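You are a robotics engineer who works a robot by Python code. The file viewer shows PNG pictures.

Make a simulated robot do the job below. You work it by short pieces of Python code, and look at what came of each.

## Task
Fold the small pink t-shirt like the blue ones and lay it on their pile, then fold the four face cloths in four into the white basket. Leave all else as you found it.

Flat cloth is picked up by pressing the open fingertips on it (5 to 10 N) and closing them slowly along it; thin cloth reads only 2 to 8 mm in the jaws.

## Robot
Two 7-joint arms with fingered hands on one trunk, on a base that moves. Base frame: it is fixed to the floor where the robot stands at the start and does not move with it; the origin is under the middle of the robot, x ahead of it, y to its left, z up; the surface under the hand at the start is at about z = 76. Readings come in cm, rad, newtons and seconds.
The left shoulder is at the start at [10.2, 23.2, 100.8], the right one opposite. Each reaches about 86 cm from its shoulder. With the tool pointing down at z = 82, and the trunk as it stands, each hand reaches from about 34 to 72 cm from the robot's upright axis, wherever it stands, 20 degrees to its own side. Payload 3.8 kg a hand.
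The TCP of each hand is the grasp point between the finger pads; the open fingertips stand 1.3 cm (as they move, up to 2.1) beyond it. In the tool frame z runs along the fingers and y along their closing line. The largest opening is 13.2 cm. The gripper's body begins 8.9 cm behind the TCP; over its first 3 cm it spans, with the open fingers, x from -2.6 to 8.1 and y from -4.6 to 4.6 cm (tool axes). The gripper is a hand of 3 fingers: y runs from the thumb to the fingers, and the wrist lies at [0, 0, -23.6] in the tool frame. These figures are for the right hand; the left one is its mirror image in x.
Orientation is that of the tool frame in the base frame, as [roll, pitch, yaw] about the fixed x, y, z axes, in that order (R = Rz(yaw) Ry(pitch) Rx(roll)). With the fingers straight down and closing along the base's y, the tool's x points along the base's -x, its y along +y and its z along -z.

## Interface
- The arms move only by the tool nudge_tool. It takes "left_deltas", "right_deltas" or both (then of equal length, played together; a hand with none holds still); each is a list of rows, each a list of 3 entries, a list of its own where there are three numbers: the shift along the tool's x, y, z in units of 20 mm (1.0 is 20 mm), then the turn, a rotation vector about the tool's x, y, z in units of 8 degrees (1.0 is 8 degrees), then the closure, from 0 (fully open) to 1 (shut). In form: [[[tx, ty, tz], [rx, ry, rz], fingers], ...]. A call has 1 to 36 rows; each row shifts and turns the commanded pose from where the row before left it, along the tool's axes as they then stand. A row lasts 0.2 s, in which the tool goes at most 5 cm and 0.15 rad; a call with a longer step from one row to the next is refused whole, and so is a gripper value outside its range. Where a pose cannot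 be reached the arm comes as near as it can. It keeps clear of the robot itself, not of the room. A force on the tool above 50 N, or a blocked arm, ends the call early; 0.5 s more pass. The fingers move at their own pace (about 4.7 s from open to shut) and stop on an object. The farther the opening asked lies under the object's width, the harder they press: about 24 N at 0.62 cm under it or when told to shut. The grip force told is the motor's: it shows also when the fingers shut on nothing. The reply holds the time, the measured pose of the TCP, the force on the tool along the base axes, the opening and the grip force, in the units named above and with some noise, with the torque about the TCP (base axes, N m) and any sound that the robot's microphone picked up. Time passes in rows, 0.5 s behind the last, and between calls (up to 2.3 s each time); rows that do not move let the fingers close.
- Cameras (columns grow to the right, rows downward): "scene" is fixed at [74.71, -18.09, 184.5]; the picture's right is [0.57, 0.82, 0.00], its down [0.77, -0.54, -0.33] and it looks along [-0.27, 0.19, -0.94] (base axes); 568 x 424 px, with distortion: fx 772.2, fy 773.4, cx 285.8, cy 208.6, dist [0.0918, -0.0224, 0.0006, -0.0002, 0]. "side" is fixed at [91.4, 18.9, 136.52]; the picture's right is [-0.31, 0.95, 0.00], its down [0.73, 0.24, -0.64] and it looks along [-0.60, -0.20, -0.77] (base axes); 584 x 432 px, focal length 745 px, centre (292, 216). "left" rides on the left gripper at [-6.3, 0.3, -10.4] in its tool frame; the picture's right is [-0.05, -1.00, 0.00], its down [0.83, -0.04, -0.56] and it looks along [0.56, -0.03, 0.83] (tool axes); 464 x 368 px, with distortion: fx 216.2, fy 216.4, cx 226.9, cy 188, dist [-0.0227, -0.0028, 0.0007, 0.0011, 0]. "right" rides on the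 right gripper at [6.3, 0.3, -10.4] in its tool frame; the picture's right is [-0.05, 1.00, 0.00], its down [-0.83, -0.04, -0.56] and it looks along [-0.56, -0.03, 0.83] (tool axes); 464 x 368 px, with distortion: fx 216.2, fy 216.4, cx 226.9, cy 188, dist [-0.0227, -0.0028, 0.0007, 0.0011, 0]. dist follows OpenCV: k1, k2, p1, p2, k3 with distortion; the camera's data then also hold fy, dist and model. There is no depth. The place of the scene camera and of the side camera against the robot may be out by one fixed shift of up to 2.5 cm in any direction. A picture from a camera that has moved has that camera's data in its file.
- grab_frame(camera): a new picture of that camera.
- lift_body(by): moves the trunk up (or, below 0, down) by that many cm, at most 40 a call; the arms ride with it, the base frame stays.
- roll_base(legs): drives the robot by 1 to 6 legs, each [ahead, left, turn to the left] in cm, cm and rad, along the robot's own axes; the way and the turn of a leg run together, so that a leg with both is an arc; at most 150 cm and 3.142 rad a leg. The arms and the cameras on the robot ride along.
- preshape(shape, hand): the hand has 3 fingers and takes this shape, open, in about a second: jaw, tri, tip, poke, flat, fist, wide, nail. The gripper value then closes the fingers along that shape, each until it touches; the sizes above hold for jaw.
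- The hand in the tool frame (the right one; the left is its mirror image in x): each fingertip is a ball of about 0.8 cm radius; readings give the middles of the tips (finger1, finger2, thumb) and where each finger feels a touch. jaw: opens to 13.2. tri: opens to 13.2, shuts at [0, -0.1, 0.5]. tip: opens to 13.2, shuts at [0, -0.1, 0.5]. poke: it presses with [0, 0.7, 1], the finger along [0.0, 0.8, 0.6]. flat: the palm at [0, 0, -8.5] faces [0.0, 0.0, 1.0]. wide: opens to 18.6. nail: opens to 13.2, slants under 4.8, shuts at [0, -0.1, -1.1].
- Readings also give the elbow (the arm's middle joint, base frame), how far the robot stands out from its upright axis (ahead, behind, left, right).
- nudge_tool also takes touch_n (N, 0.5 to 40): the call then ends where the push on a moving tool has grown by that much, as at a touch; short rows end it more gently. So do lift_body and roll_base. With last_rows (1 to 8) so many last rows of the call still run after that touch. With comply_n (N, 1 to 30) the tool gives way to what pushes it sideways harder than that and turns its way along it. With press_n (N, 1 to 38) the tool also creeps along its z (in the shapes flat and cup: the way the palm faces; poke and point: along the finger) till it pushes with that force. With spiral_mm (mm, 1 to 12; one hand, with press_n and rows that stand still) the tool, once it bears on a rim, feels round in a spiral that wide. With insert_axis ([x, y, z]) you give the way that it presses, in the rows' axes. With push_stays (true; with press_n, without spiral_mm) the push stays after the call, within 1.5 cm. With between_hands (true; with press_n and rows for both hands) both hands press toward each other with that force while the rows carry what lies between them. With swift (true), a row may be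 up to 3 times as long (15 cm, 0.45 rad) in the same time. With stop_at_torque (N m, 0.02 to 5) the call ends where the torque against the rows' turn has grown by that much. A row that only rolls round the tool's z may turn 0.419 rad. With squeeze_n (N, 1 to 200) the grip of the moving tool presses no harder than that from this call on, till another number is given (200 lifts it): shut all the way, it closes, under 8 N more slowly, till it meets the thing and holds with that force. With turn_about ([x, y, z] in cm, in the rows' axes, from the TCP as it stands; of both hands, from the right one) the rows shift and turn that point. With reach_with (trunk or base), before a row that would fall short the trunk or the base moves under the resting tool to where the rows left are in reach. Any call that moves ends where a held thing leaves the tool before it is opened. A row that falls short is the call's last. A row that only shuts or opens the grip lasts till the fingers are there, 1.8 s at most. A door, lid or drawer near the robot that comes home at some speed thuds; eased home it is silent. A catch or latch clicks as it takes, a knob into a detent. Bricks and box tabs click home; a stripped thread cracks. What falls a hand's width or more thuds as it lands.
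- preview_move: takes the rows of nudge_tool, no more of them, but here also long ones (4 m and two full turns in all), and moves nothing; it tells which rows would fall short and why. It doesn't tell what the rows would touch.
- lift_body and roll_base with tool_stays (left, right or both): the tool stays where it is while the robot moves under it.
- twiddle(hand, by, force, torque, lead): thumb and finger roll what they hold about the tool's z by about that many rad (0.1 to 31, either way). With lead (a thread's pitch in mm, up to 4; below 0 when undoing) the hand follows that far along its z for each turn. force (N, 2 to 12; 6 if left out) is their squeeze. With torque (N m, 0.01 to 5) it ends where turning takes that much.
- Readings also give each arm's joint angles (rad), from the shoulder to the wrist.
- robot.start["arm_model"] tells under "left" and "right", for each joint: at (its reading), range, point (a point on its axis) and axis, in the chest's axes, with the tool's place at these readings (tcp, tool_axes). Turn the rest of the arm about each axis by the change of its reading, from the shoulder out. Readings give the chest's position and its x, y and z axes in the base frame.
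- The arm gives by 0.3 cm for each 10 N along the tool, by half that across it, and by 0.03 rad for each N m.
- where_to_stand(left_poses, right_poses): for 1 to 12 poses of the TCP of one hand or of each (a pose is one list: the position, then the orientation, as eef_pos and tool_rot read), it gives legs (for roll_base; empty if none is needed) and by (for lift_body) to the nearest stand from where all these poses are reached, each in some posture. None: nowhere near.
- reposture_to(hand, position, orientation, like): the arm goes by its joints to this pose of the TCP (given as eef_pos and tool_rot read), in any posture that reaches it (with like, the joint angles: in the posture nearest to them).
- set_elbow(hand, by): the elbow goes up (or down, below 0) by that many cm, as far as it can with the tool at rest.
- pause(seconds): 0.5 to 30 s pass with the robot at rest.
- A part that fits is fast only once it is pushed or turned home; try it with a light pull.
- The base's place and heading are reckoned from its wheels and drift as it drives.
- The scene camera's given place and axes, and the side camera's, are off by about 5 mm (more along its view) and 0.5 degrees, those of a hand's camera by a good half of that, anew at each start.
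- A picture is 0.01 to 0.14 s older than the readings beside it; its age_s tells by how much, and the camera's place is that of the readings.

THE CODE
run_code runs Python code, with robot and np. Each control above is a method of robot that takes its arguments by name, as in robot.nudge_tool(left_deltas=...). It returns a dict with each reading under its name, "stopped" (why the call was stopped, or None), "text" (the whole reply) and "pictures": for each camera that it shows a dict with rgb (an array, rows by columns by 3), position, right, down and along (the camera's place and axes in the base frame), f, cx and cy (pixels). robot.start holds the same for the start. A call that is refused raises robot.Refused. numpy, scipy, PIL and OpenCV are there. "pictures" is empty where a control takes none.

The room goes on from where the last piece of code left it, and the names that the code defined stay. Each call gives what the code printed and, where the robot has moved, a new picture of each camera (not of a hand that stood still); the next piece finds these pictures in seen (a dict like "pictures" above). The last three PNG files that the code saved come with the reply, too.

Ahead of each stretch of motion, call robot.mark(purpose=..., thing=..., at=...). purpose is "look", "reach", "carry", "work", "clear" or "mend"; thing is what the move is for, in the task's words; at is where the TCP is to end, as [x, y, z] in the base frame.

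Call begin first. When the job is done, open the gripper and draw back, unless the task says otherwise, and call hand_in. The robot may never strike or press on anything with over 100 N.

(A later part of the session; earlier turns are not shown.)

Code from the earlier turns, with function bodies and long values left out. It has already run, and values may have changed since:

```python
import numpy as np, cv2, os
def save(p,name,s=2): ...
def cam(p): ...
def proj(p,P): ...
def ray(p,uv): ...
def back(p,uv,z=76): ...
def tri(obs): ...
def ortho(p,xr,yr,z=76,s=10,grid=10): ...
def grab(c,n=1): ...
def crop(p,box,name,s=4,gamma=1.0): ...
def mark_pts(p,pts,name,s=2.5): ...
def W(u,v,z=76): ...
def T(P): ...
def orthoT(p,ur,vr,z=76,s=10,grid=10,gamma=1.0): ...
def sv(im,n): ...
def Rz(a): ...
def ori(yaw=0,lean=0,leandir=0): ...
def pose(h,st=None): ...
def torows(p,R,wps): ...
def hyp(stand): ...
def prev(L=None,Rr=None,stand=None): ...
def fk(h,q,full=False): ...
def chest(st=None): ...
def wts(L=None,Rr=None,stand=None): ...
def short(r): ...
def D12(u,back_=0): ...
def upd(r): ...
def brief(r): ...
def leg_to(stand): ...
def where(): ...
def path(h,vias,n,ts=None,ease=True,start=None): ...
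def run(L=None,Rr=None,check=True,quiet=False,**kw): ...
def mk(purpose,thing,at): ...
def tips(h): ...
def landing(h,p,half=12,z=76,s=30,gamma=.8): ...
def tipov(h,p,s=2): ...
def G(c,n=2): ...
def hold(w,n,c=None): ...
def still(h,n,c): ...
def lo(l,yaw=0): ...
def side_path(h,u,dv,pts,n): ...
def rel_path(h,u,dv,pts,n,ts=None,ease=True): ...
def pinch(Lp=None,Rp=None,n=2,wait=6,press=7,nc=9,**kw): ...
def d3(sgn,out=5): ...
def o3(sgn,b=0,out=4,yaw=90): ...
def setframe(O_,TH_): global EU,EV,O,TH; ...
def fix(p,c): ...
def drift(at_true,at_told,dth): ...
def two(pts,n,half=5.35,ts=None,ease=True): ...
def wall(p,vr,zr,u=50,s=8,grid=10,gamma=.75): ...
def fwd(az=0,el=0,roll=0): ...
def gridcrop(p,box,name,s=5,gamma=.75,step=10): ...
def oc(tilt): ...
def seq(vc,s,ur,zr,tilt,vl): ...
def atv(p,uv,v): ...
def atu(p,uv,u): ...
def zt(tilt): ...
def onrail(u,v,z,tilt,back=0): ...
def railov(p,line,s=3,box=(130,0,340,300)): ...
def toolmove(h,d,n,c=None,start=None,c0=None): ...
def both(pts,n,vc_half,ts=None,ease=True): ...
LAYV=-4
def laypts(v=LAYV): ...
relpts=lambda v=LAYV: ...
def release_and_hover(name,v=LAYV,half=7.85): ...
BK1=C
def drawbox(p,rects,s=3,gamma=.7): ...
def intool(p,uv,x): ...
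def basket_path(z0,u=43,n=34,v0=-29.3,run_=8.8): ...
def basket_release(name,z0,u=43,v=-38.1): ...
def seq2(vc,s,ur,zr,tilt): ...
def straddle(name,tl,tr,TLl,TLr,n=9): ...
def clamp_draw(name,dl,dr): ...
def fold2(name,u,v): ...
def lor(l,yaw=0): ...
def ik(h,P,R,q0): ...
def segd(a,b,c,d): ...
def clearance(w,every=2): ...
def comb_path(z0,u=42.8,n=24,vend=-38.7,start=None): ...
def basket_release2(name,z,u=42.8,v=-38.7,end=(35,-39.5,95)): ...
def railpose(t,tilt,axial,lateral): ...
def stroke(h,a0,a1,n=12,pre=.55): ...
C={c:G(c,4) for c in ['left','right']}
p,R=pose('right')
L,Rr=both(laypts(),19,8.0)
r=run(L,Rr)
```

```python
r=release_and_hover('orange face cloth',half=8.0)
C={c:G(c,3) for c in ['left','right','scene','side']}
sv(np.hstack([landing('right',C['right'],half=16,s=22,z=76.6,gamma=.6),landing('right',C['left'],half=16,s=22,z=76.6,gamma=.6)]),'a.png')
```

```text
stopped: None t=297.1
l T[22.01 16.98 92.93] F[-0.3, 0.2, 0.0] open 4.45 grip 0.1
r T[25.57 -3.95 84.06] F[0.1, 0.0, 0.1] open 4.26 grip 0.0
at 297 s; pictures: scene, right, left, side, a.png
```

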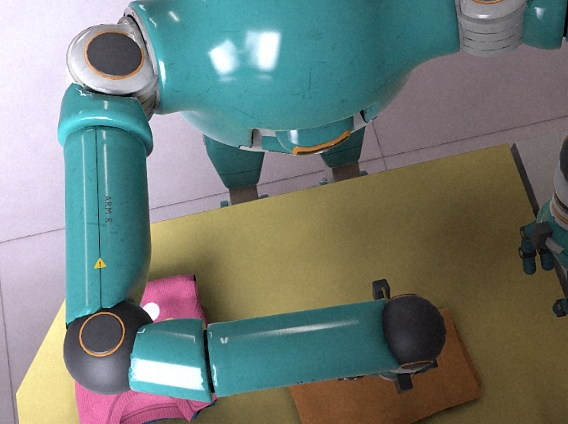

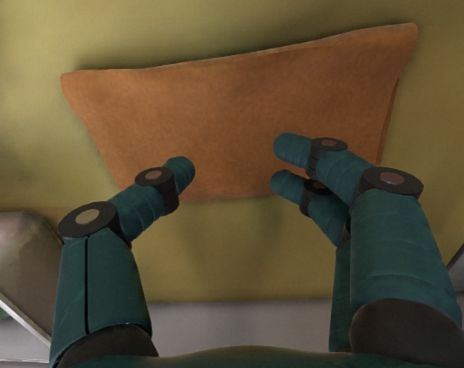

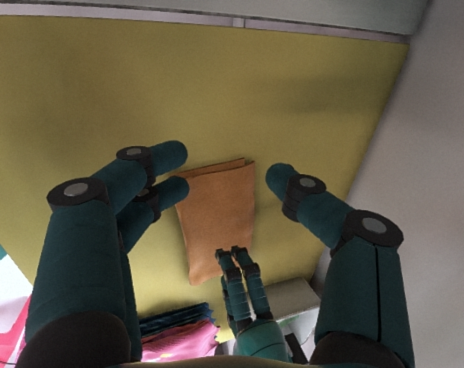

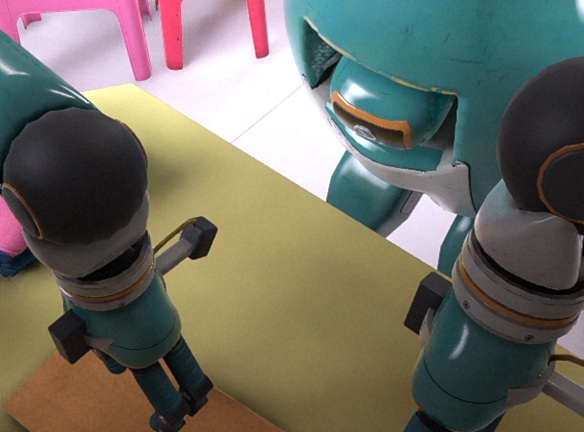

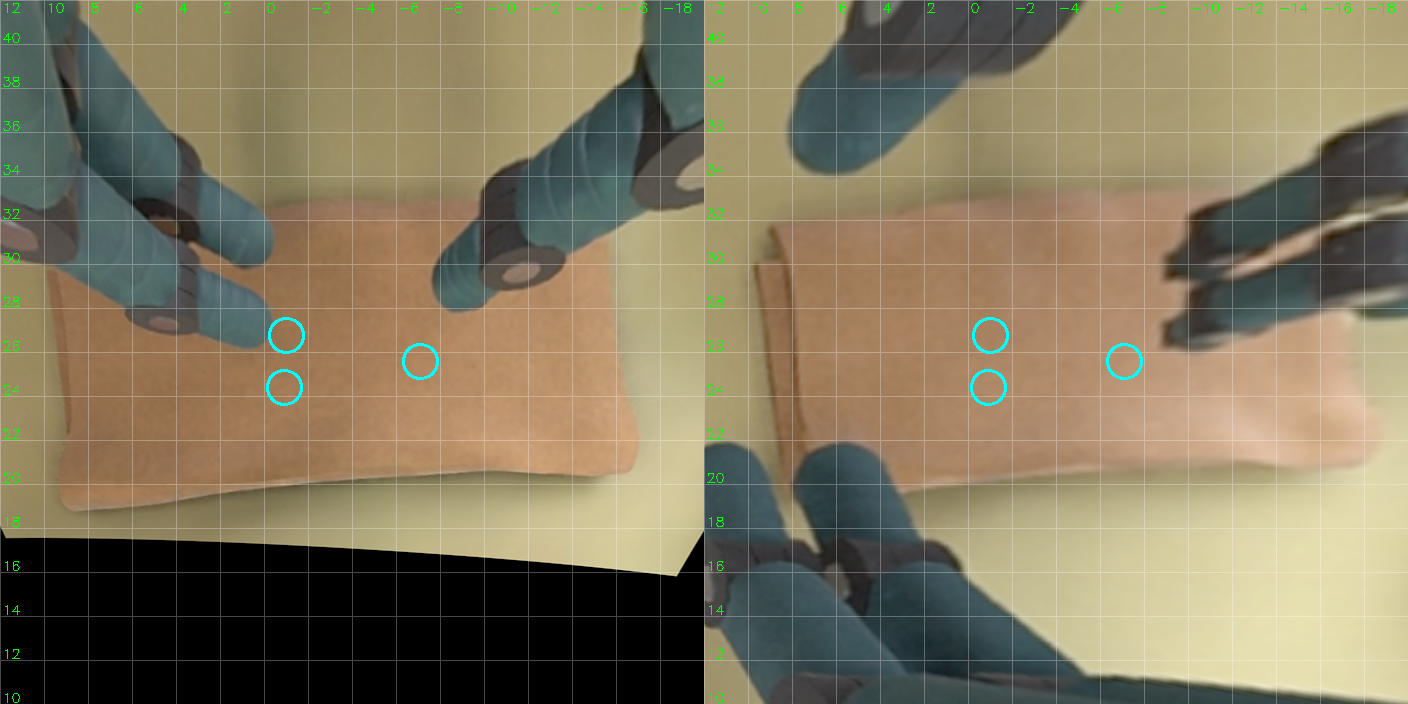

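```python
def fold2b(name,u,v,yaw,ub):
    mk('reach',name,W(u,v,77.6))
    r=pinch(None,(W(u,v,78.9),ori(yaw)),n=5,wait=6,press=8,nc=10)
    if r['right_opening']<0.9: print('thin pinch'); return r
    mk('carry',name,W(ub,-16,89))
    Rr=path('right',[(W(u,v-.2,85),lor(-3,yaw),1),(W(u+1.5,v-2,89.3),lor(-22,yaw/2),1),(W(32,-10.5,89.8),lo(-54),1),(W(ub,-16,89.2),lo(-60),1)],24)
    clearance(Rr,4)
    return run(None,Rr)
r=fold2b('orange face cloth',24.8,-3.45,3.4,41.4)
C={c:G(c,3) for c in ['right','left']}
crop(C['left'],(180,180,400,368),'b.png',4,.75)
```

```text
stopped: None t=303.8
l T[21.93 16.96 92.96] F[0.0, 0.3, 0.1] open 4.45 grip 0.1
r T[24.76 -3.41 77.63] F[0.0, 0.2, 7.5] open 1.27 grip 19.7
0 [24.75 -3.41 78.44] wrist [ 24.69  -3.6  102.07] elbow [ 20.44 -33.15 103.96] fore 16.6 hand 16.6 err 0.00
4 [24.76 -3.55 83.43] wrist [ 24.75  -4.48 107.04] elbow [ 20.2  -34.03 106.43] fore 15.0 hand 15.0 err 0.00
8 [25.71 -4.78 88.66] wrist [ 25.73 -11.47 111.32] elbow [ 18.62 -40.16 106.76] fore 13.9 hand 13.8 err 0.00
12 [28.77 -7.84 89.69] wrist [ 28.82 -22.61 108.13] elbow [ 14.55 -48.25 102.35] fore 10.8 hand 10.8 err 0.00
16 [ 33.53 -11.58  89.77] wrist [ 33.53 -31.   103.24] elbow [ 11.89 -50.93  97.88] fore 8.7 hand 8.7 err 0.00
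20 [ 38.78 -14.62  89.44] wrist [ 38.78 -34.79 101.76] elbow [ 13.07 -49.23  96.77] fore 8.0 hand 8.0 err 0.00
23 [ 41.4 -16.   89.2] wrist [ 41.4  -36.46 101.02] elbow [ 14.08 -47.8   96.55] fore 9.2 hand 9.2 err 0.00
stopped: None t=309.0
l T[21.97 16.96 92.95] F[-0.3, 0.2, -0.2] open 4.45 grip 0.0
r T[ 41.46 -16.02  88.95] F[-1.5, -0.4, -0.5] open 0.72 grip 20.1
at 309 s; pictures: scene, right, side, b.png
```

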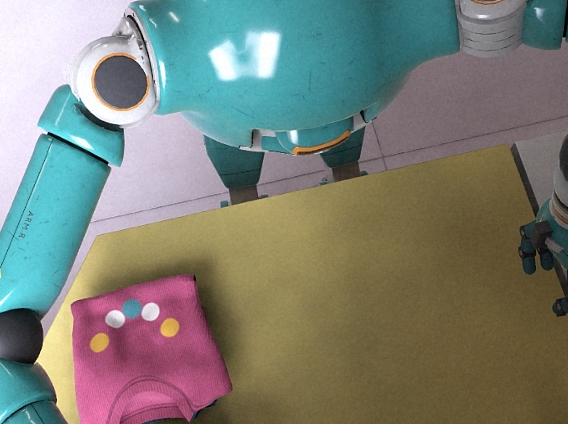

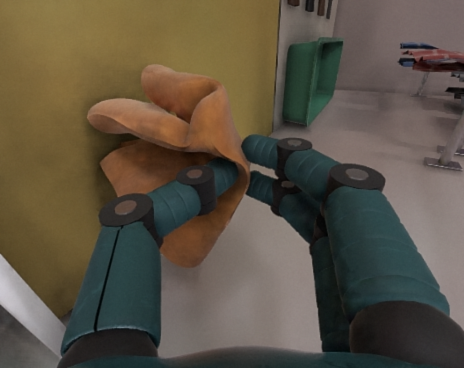

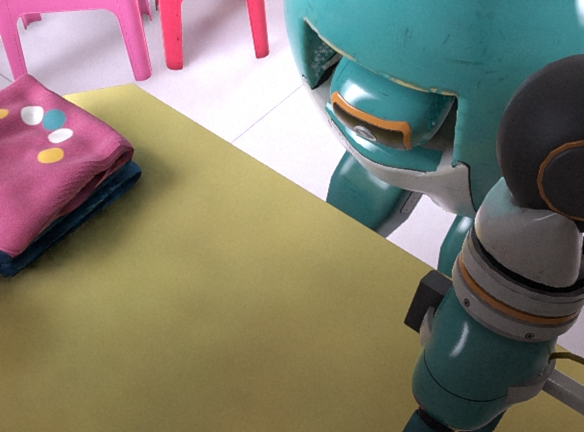

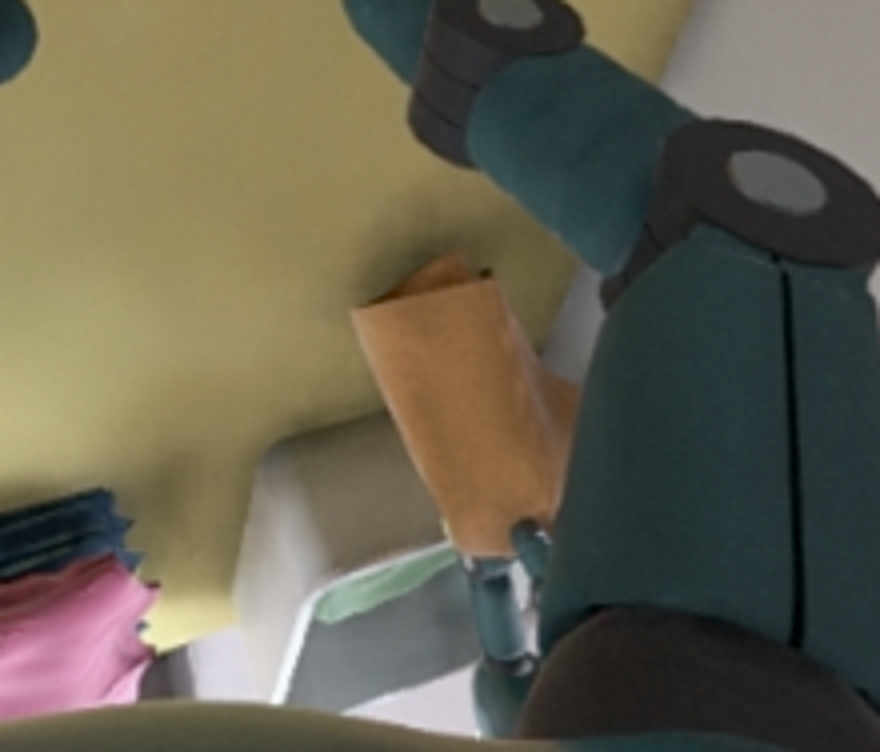

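```python
Rr=comb_path(80.6,u=41.4,vend=-39.0); mk('carry','orange face cloth',Rr[-1][0])
r=run(None,Rr,touch_n=8)
C={c:G(c,3) for c in ['right','left']}
crop(C['right'],(0,0,464,368),'a.png',2.2,.75); crop(C['left'],(180,200,400,368),'b.png',4,.75)
sv(np.hstack([orthoT(C['right'],(32,56),(-50,-22),z=z,s=25,grid=2,gamma=.7) for z in(80.5,82.5)]),'c.png')
```

```text
stopped: stopped in row 15 (right hand): the force on the tool changed by as much as was asked; the commanded pose now lies on the row's line, as far along as the tool got t=316.4
l T[21.94 16.97 92.96] F[-0.1, 0.0, -0.1] open 4.45 grip 0.0
r T[ 41.38 -30.91  86.35] F[-1.2, -1.7, 4.9] open 0.66 grip 19.8
at 316 s; pictures: scene, right, side, a.png, b.png, c.png
```

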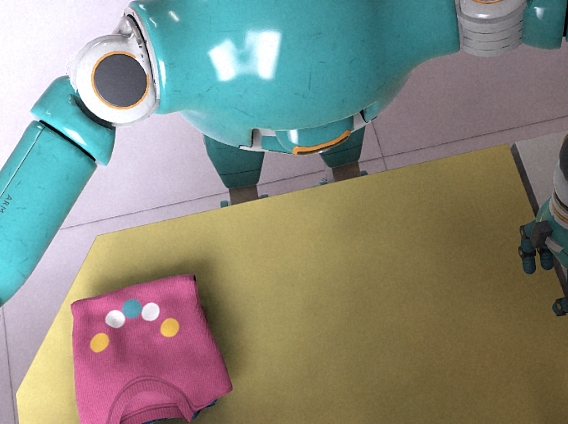

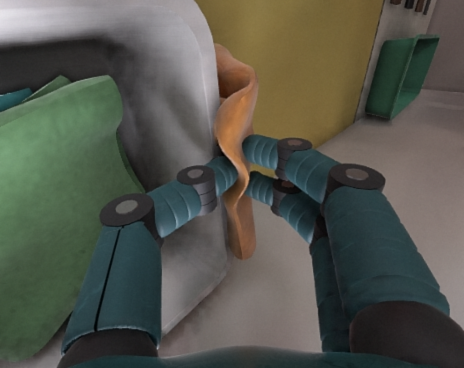

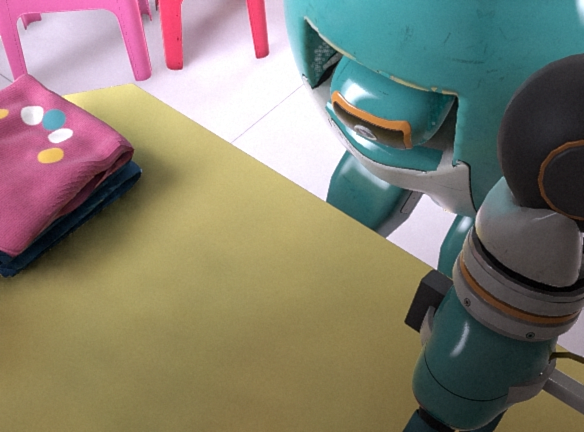

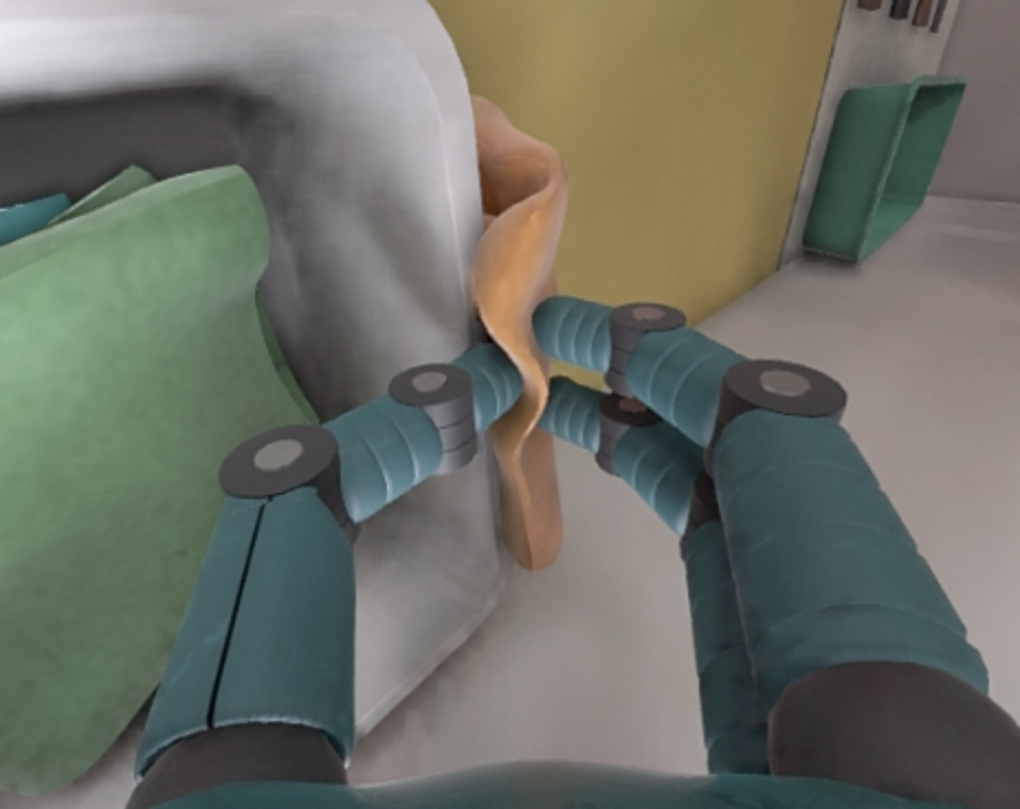

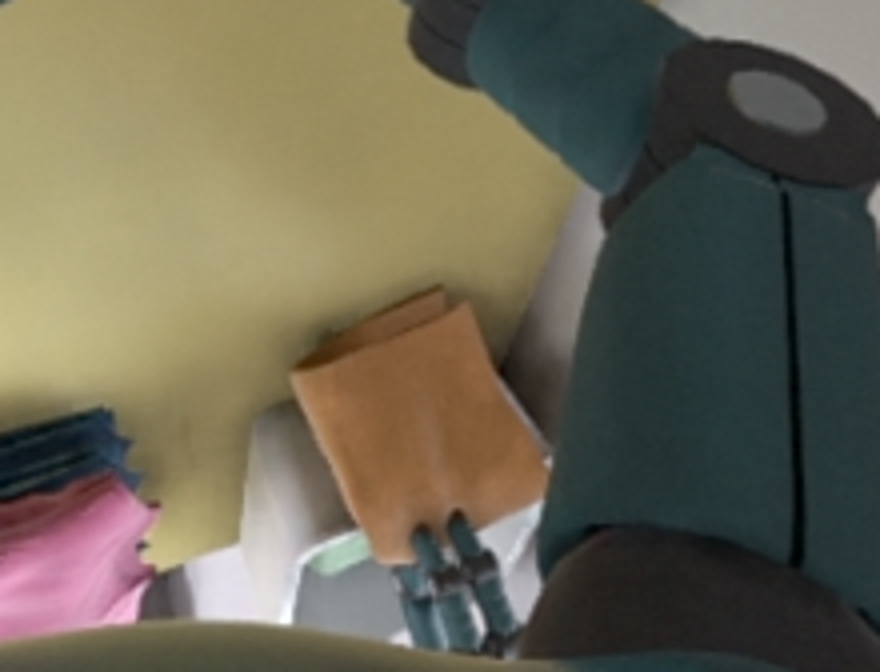

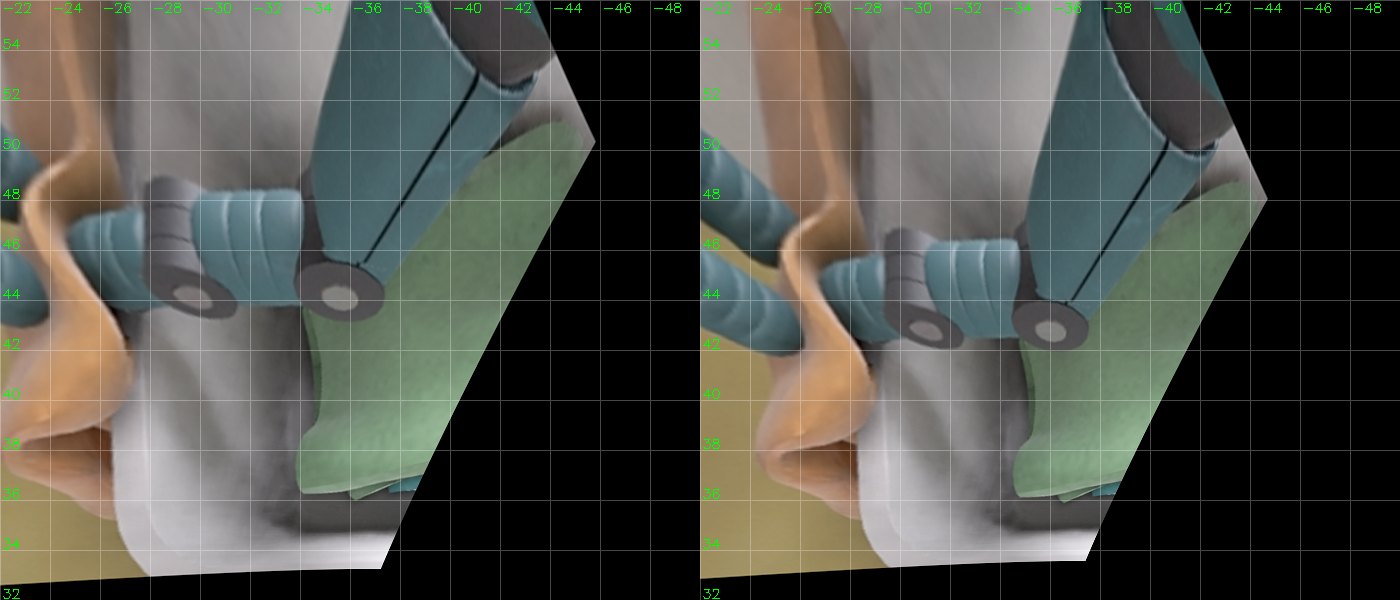

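```python
C={c:G(c,5) for c in ['right','left']}
sv(orthoT(C['right'],(30,56),(-50,-22),z=84.3,s=28,grid=2,gamma=.7),'a.png')
def rr(dv,du=0): return [((34+du,52.5+du,-48.3+dv,-24.7+dv,84.3),(255,0,0)),((34.5+du,51.5+du,-47+dv,-26.5+dv,76),(0,0,255))]
sv(np.hstack([drawbox(BK1['left'],rr(0),s=5)[1250:1840,1050:1700],drawbox(C['left'],rr(-5.3),s=5)[1250:1840,1050:1700]]),'b.png')
print(np.degrees(np.arccos(-pose('right')[1][2,2])))
```

```text
44.896666914098006
at 316 s; pictures: a.png, b.png
```

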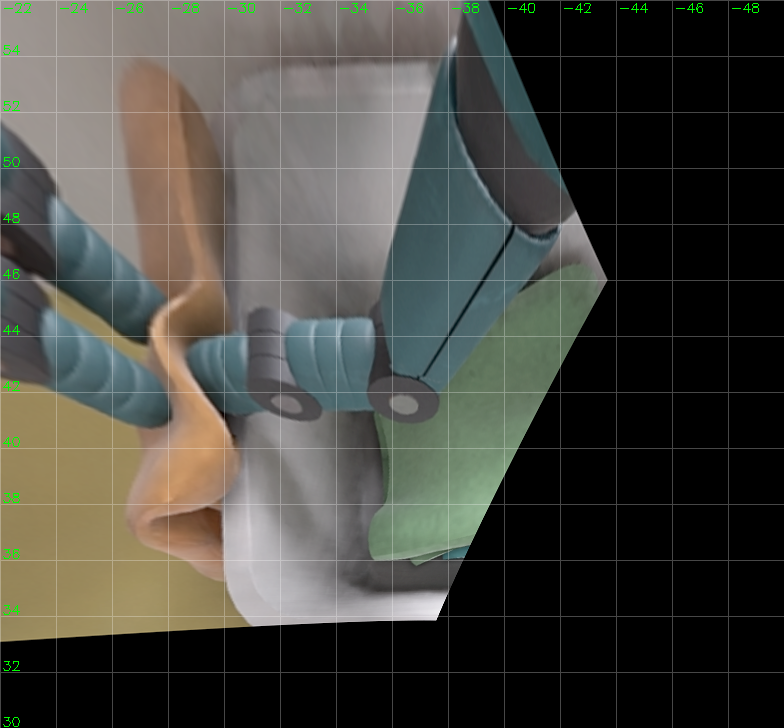

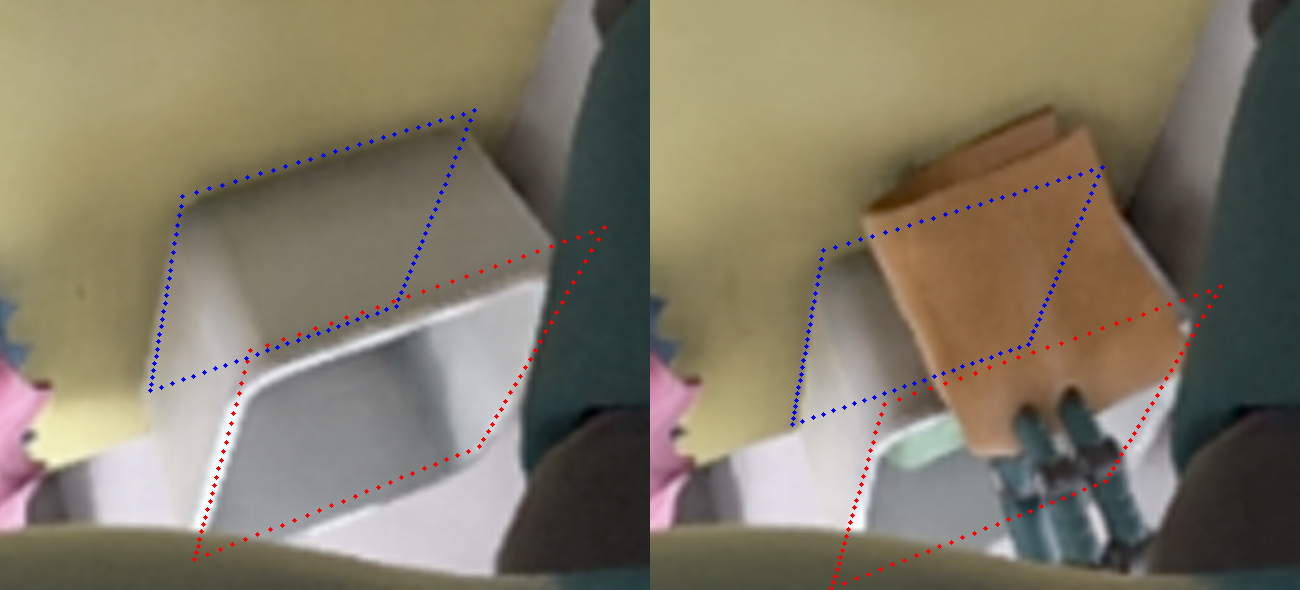

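```python
UB=41.4
Rr=path('right',[(W(UB,-29.8,88.5),lo(-47),1),(W(UB,-29.6,92),lo(-52),1)],7)
Rr+=path('right',[(W(UB,-33.3,91.6),lo(-54),1),(W(UB,-35.9,89.8),lo(-53),1),(W(UB,-37.3,87.8),lo(-50),1)],11,start=Rr[-1][:2])
end=path('right',[(W(UB,-40.8,86),lo(-41),1),(W(UB,-44.6,84.4),lo(-30),1)],10,start=Rr[-1][:2])
print(short(prev(None,Rr+end)))
mk('mend','orange face cloth',end[-1][0])
r=run(None,Rr)
C={c:G(c,3) for c in ['right','left']}
sv(orthoT(C['right'],(30,56),(-50,-22),z=84.8,s=24,grid=2,gamma=.7),'a.png')
sv(drawbox(C['left'],rr(-5.3),s=5)[1150:1840,950:1800],'b.png')
```

```text
[('l', 'None'), ('r', 'None')]
stopped: None t=320.3
l T[21.96 16.96 92.94] F[-0.3, 0.1, 0.1] open 4.45 grip 0.0
r T[ 41.32 -37.21  87.51] F[-0.5, -0.5, 0.1] open 0.68 grip 20.3
at 320 s; pictures: scene, right, side, a.png, b.png
```

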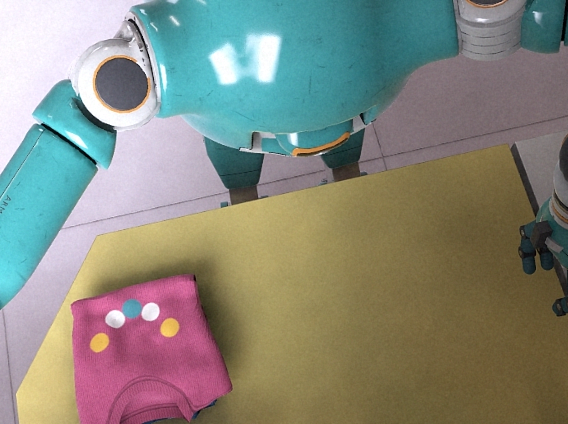

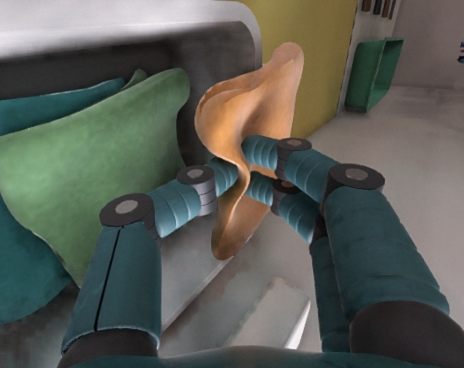

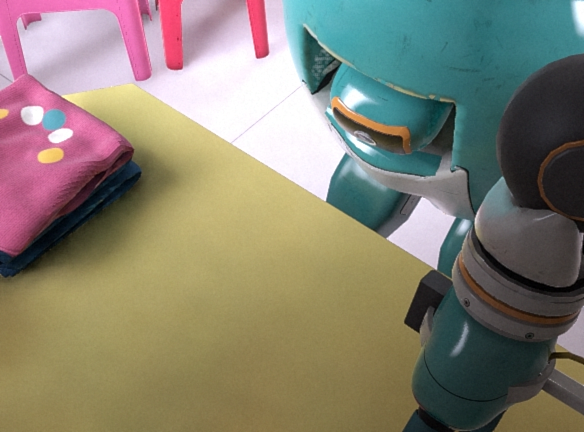

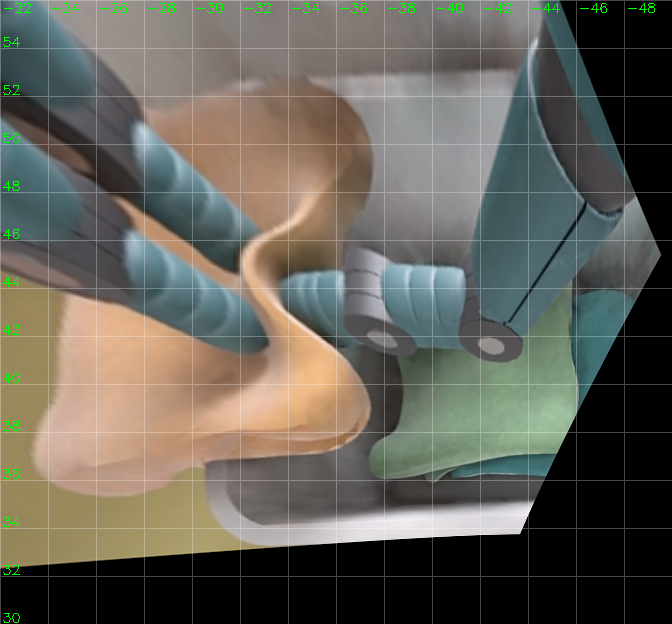

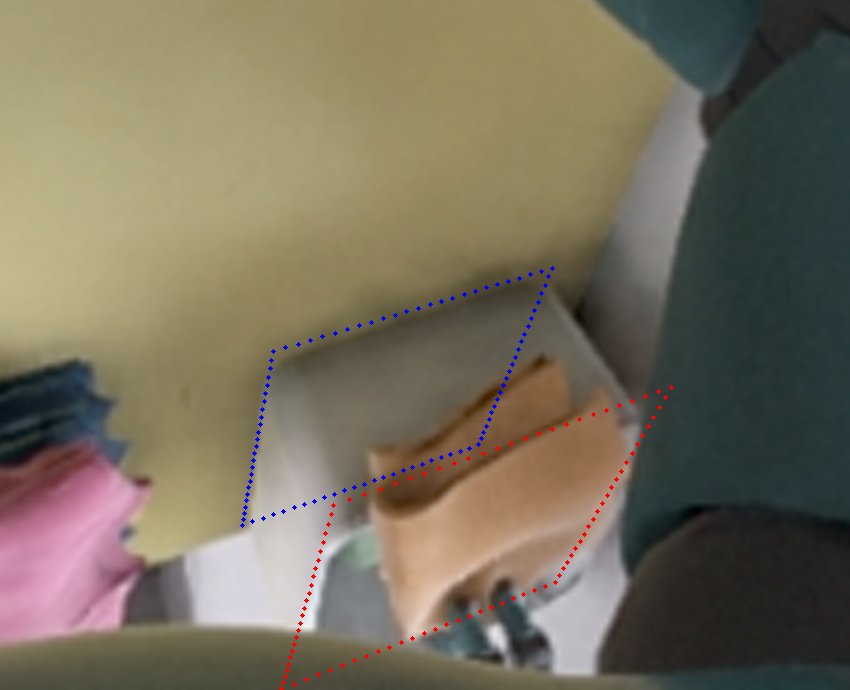

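```python
end=path('right',[(W(UB,-40.9,86.1),lo(-41),1),(W(UB,-44.6,84.5),lo(-30),1)],12)
r=run(None,end,touch_n=6)
C={c:G(c,3) for c in ['right','left']}
crop(C['right'],(0,0,464,368),'c.png',2.2,.75)
sv(orthoT(C['right'],(30,56),(-56,-26),z=82.5,s=24,grid=2,gamma=.7),'a.png')
sv(drawbox(C['left'],rr(-5.3),s=5)[1150:1840,950:1800],'b.png')
```

```text
stopped: None t=324.2
l T[21.96 16.98 92.95] F[-0.1, 0.1, 0.1] open 4.45 grip 0.0
r T[ 41.46 -44.48  84.58] F[0.0, -0.3, 0.1] open 0.65 grip 19.9
at 324 s; pictures: scene, right, side, c.png, a.png, b.png
```

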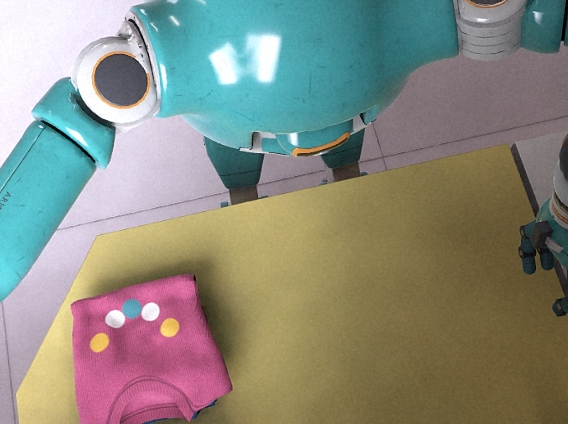

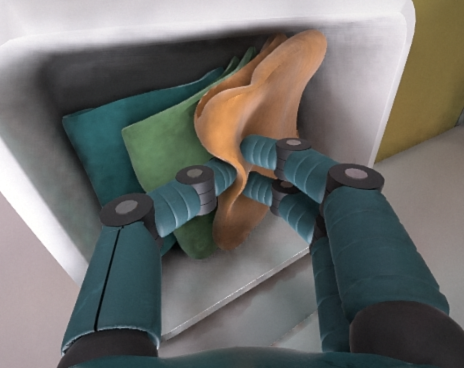

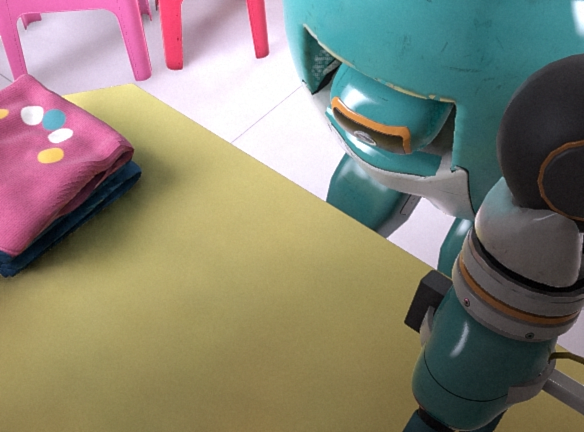

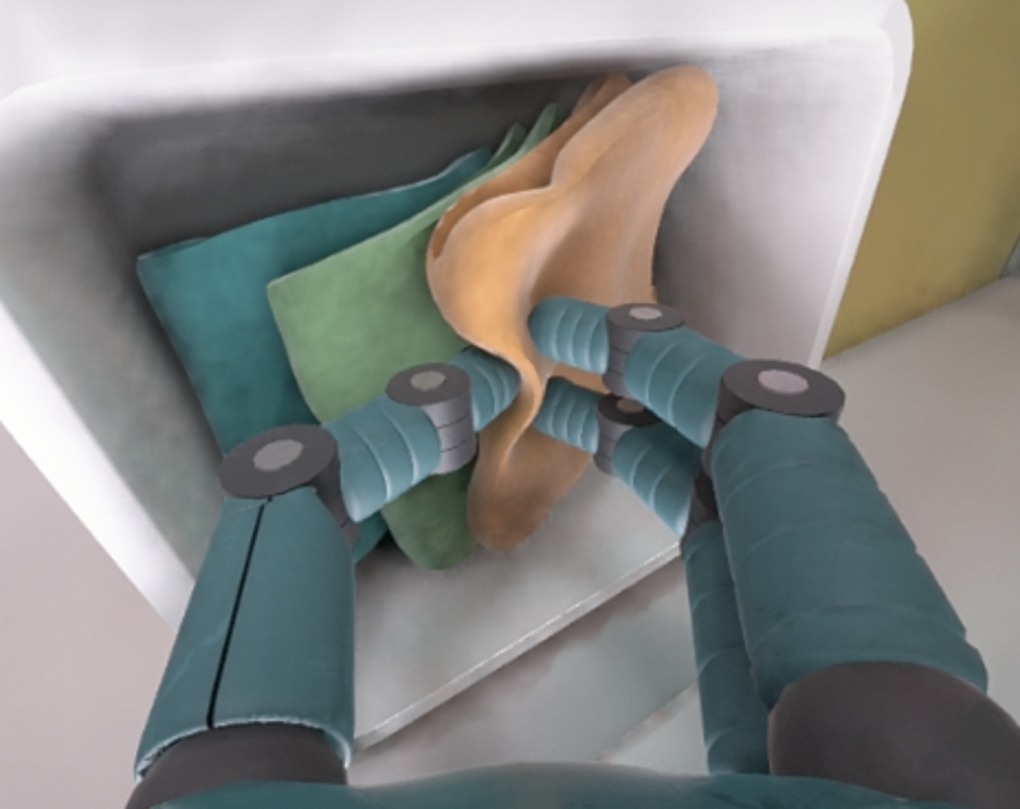

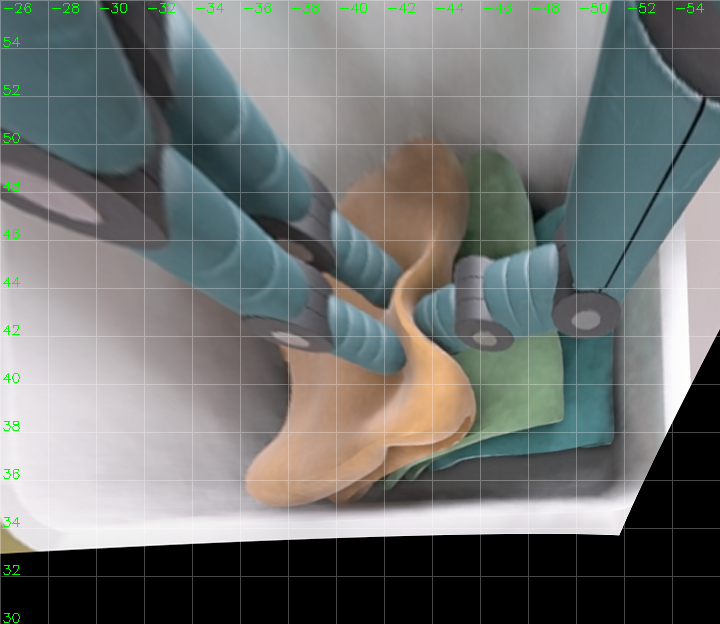

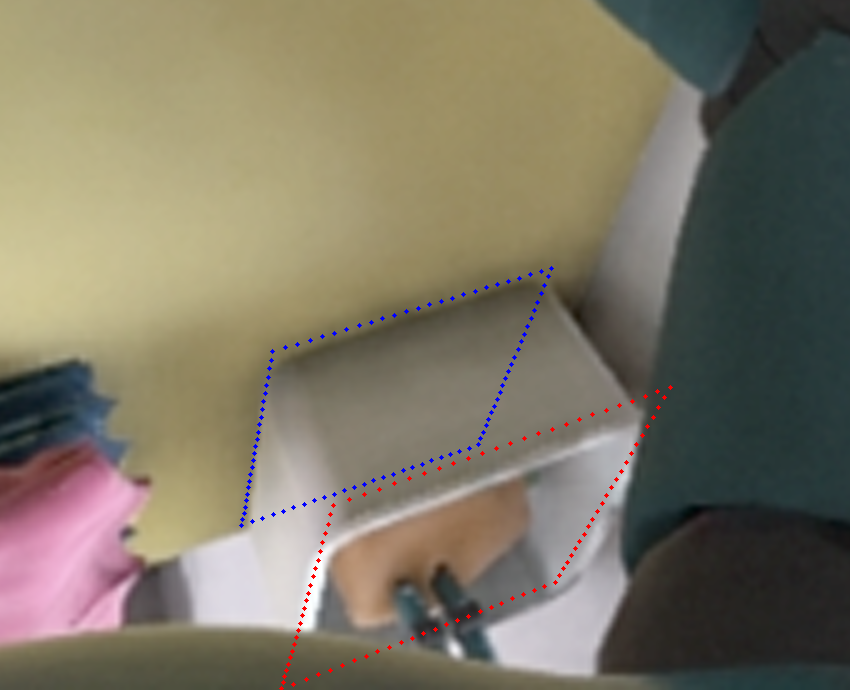

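```python
mk('clear','orange face cloth',W(40,-46,91))
Rr=path('right',[(W(UB,-44.9,84.2),lo(-25),.82),(W(UB,-46,86.6),lo(-18),.8),(W(UB-1,-46.3,90.5),lo(-12),.76)],11,ts=[.45,.75,1],ease=False)
r=run(None,Rr,quiet=True)
mk('mend','white basket',W(34,-42,91))
Rr=path('right',[(W(36.5,-44.5,92.5),ori(45,6,-130),.72),(W(33.8,-42,91),oc(6),.72)],14)
r=run(None,Rr)
C={c:G(c,4) for c in ['right','left']}
crop(C['right'],(0,0,464,368),'c.png',2.2,.75)
sv(landing('right',C['right'],half=18,s=22,z=84.8,gamma=.8),'a.png')
```

```text
Traceback (most recent call last):
  File "code87", line 7, in <module>
    r=run(None,Rr)
  File "code11", line 25, in run
    r=upd(robot.nudge_tool(**a,**kw))
          ~~~~~~~~~~~~~~~~^^^^^^^^^^
Refused: row 7 steps farther than a row can; nothing moved
at 327 s; pictures: scene, right, side
```

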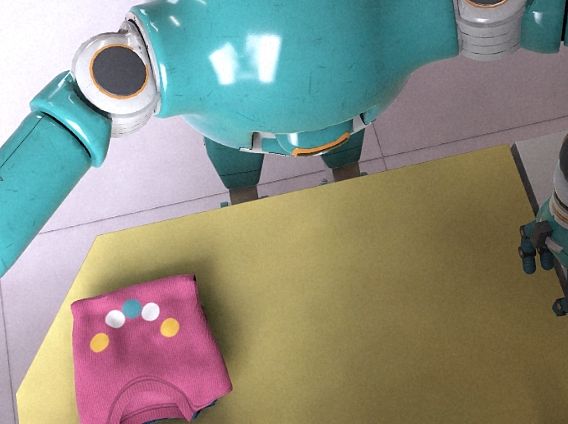

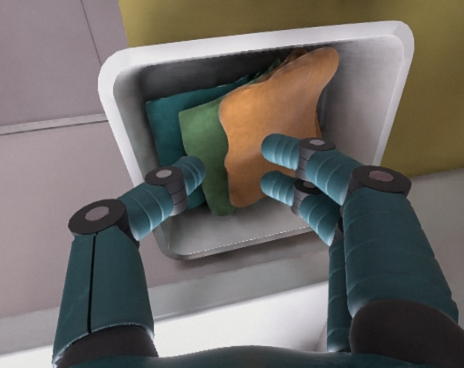

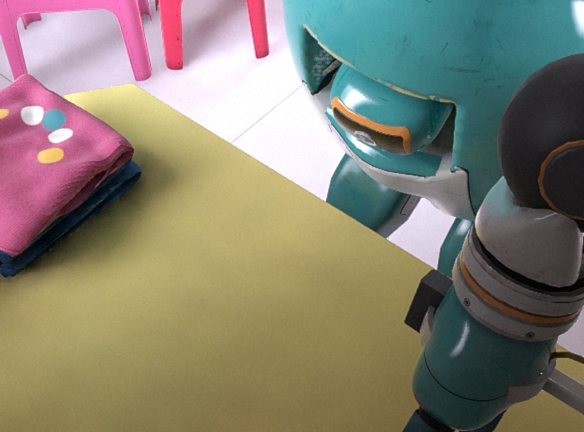

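```python
C={c:G(c,5) for c in ['right']}; BK3=C
crop(C['right'],(90,10,420,270),'c.png',3.2,.75)
sv(np.hstack([orthoT(C['right'],(30,56),(-56,-28),z=z,s=22,grid=2,gamma=.7) for z in (82,84.8)]),'b.png')
Rr=path('right',[(W(36.5,-44.5,92.5),ori(45,6,-130),.72),(W(33.8,-42,91),oc(6),.72)],17)
r=run(None,Rr)
C={c:G(c,4) for c in ['right','left']}; BK4=C
sv(landing('right',C['right'],half=18,s=22,z=84.8,gamma=.8),'a.png')
```

```text
stopped: None t=330.8
l T[21.97 16.97 92.95] F[-0.2, 0.2, -0.2] open 4.45 grip 0.1
r T[ 33.79 -42.03  91.  ] F[-0.4, 0.2, 0.4] open 3.59 grip 0.1
at 331 s; pictures: scene, right, side, c.png, b.png, a.png
```

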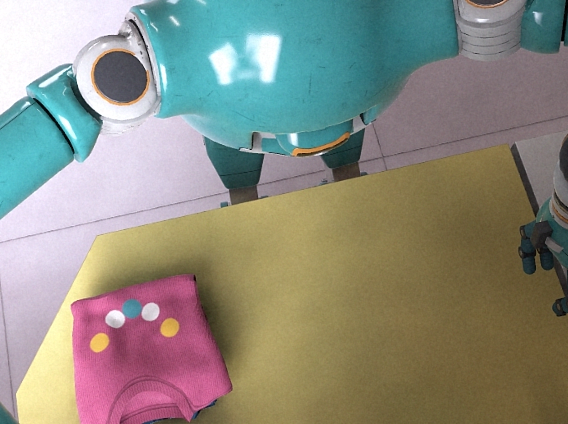

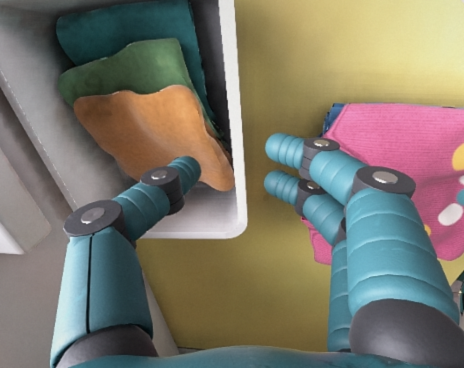

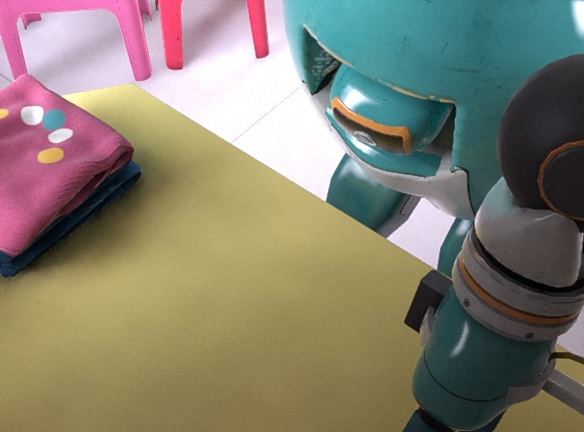

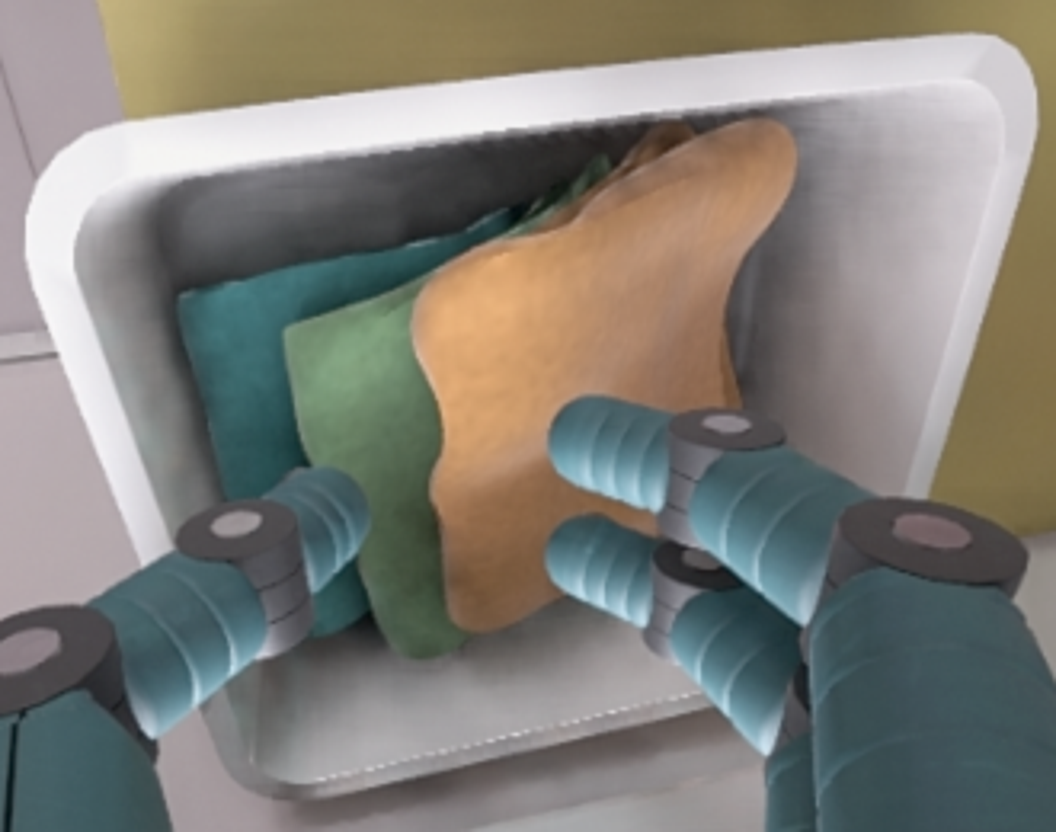

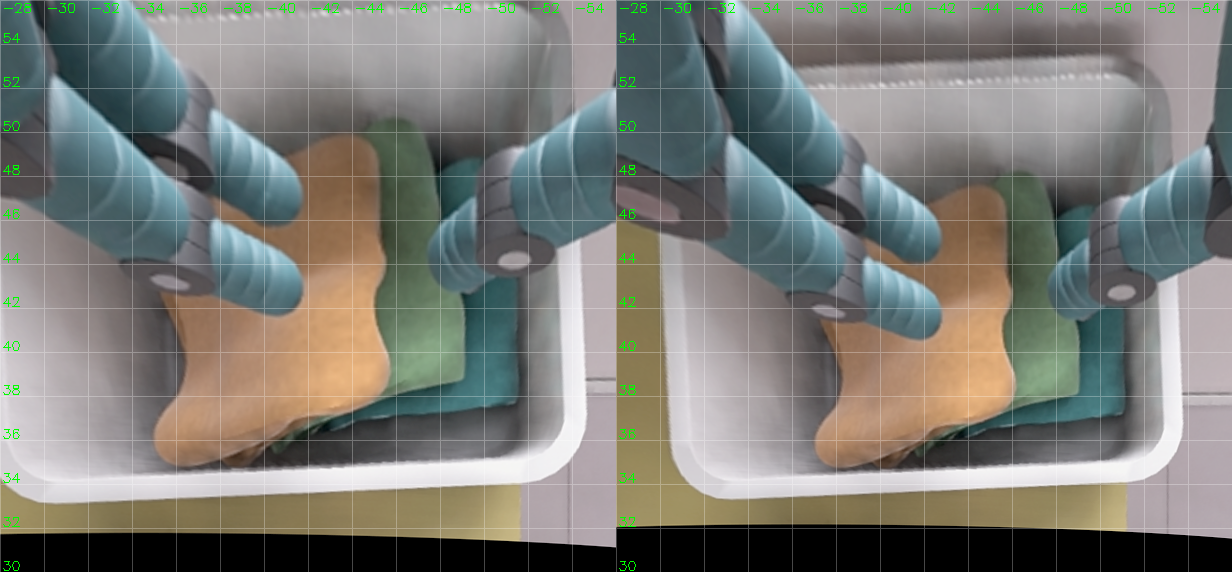

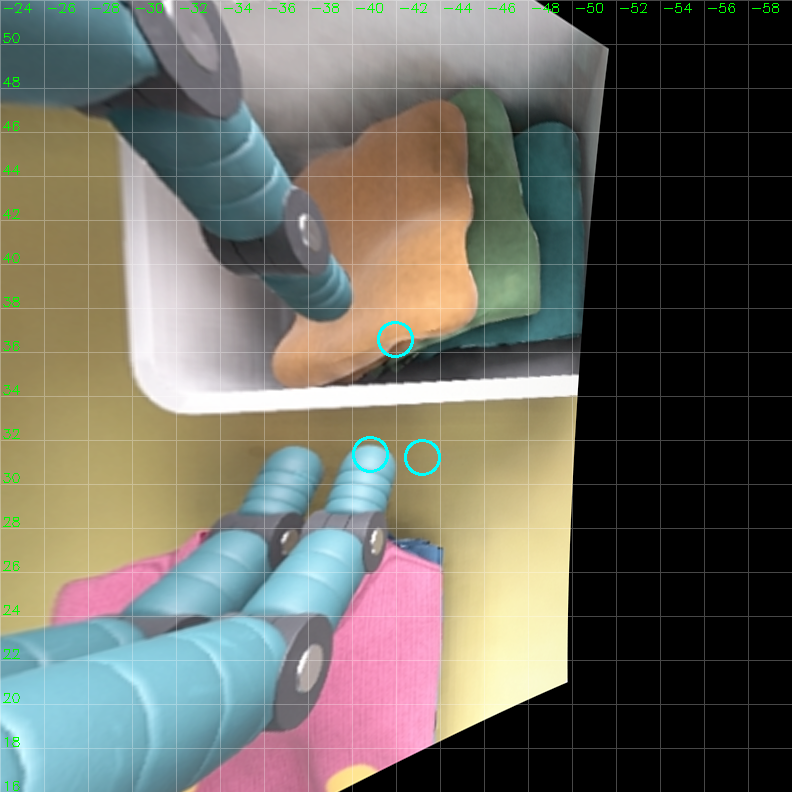

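```python
def ob(y): return ori(0,6,180)@ori().T@ori(90+y)
mk('mend','white basket',W(34.2,-43.5,84.4))
Rr=path('right',[(W(34.2,-43.4,87),ob(2.9),.76),(W(34.2,-43.5,84.4),ob(2.9),.78)],8)
r=run(None,Rr,touch_n=4)
if r['stopped'] is None:
    r=run(None,hold(still('right',5,1),2),squeeze_n=8); print(r['right_fingertips'])
```

```text
stopped: None t=333.9
l T[21.97 16.97 92.95] F[0.1, 0.3, 0.1] open 4.45 grip 0.1
r T[ 34.25 -43.5   84.4 ] F[-0.4, 0.1, 0.5] open 3.02 grip 0.2
stopped: None t=338.4
l T[21.97 16.97 92.95] F[-0.1, 0.0, 0.2] open 4.45 grip 0.0
r T[ 34.25 -43.49  84.41] F[-0.2, 0.2, 0.3] open 0.0 grip 7.8
[[1.18, 0.42, 0.53], [-1.22, 0.5, 0.49], [0.0, -1.23, 0.42]]
at 338 s; pictures: scene, right, side
```

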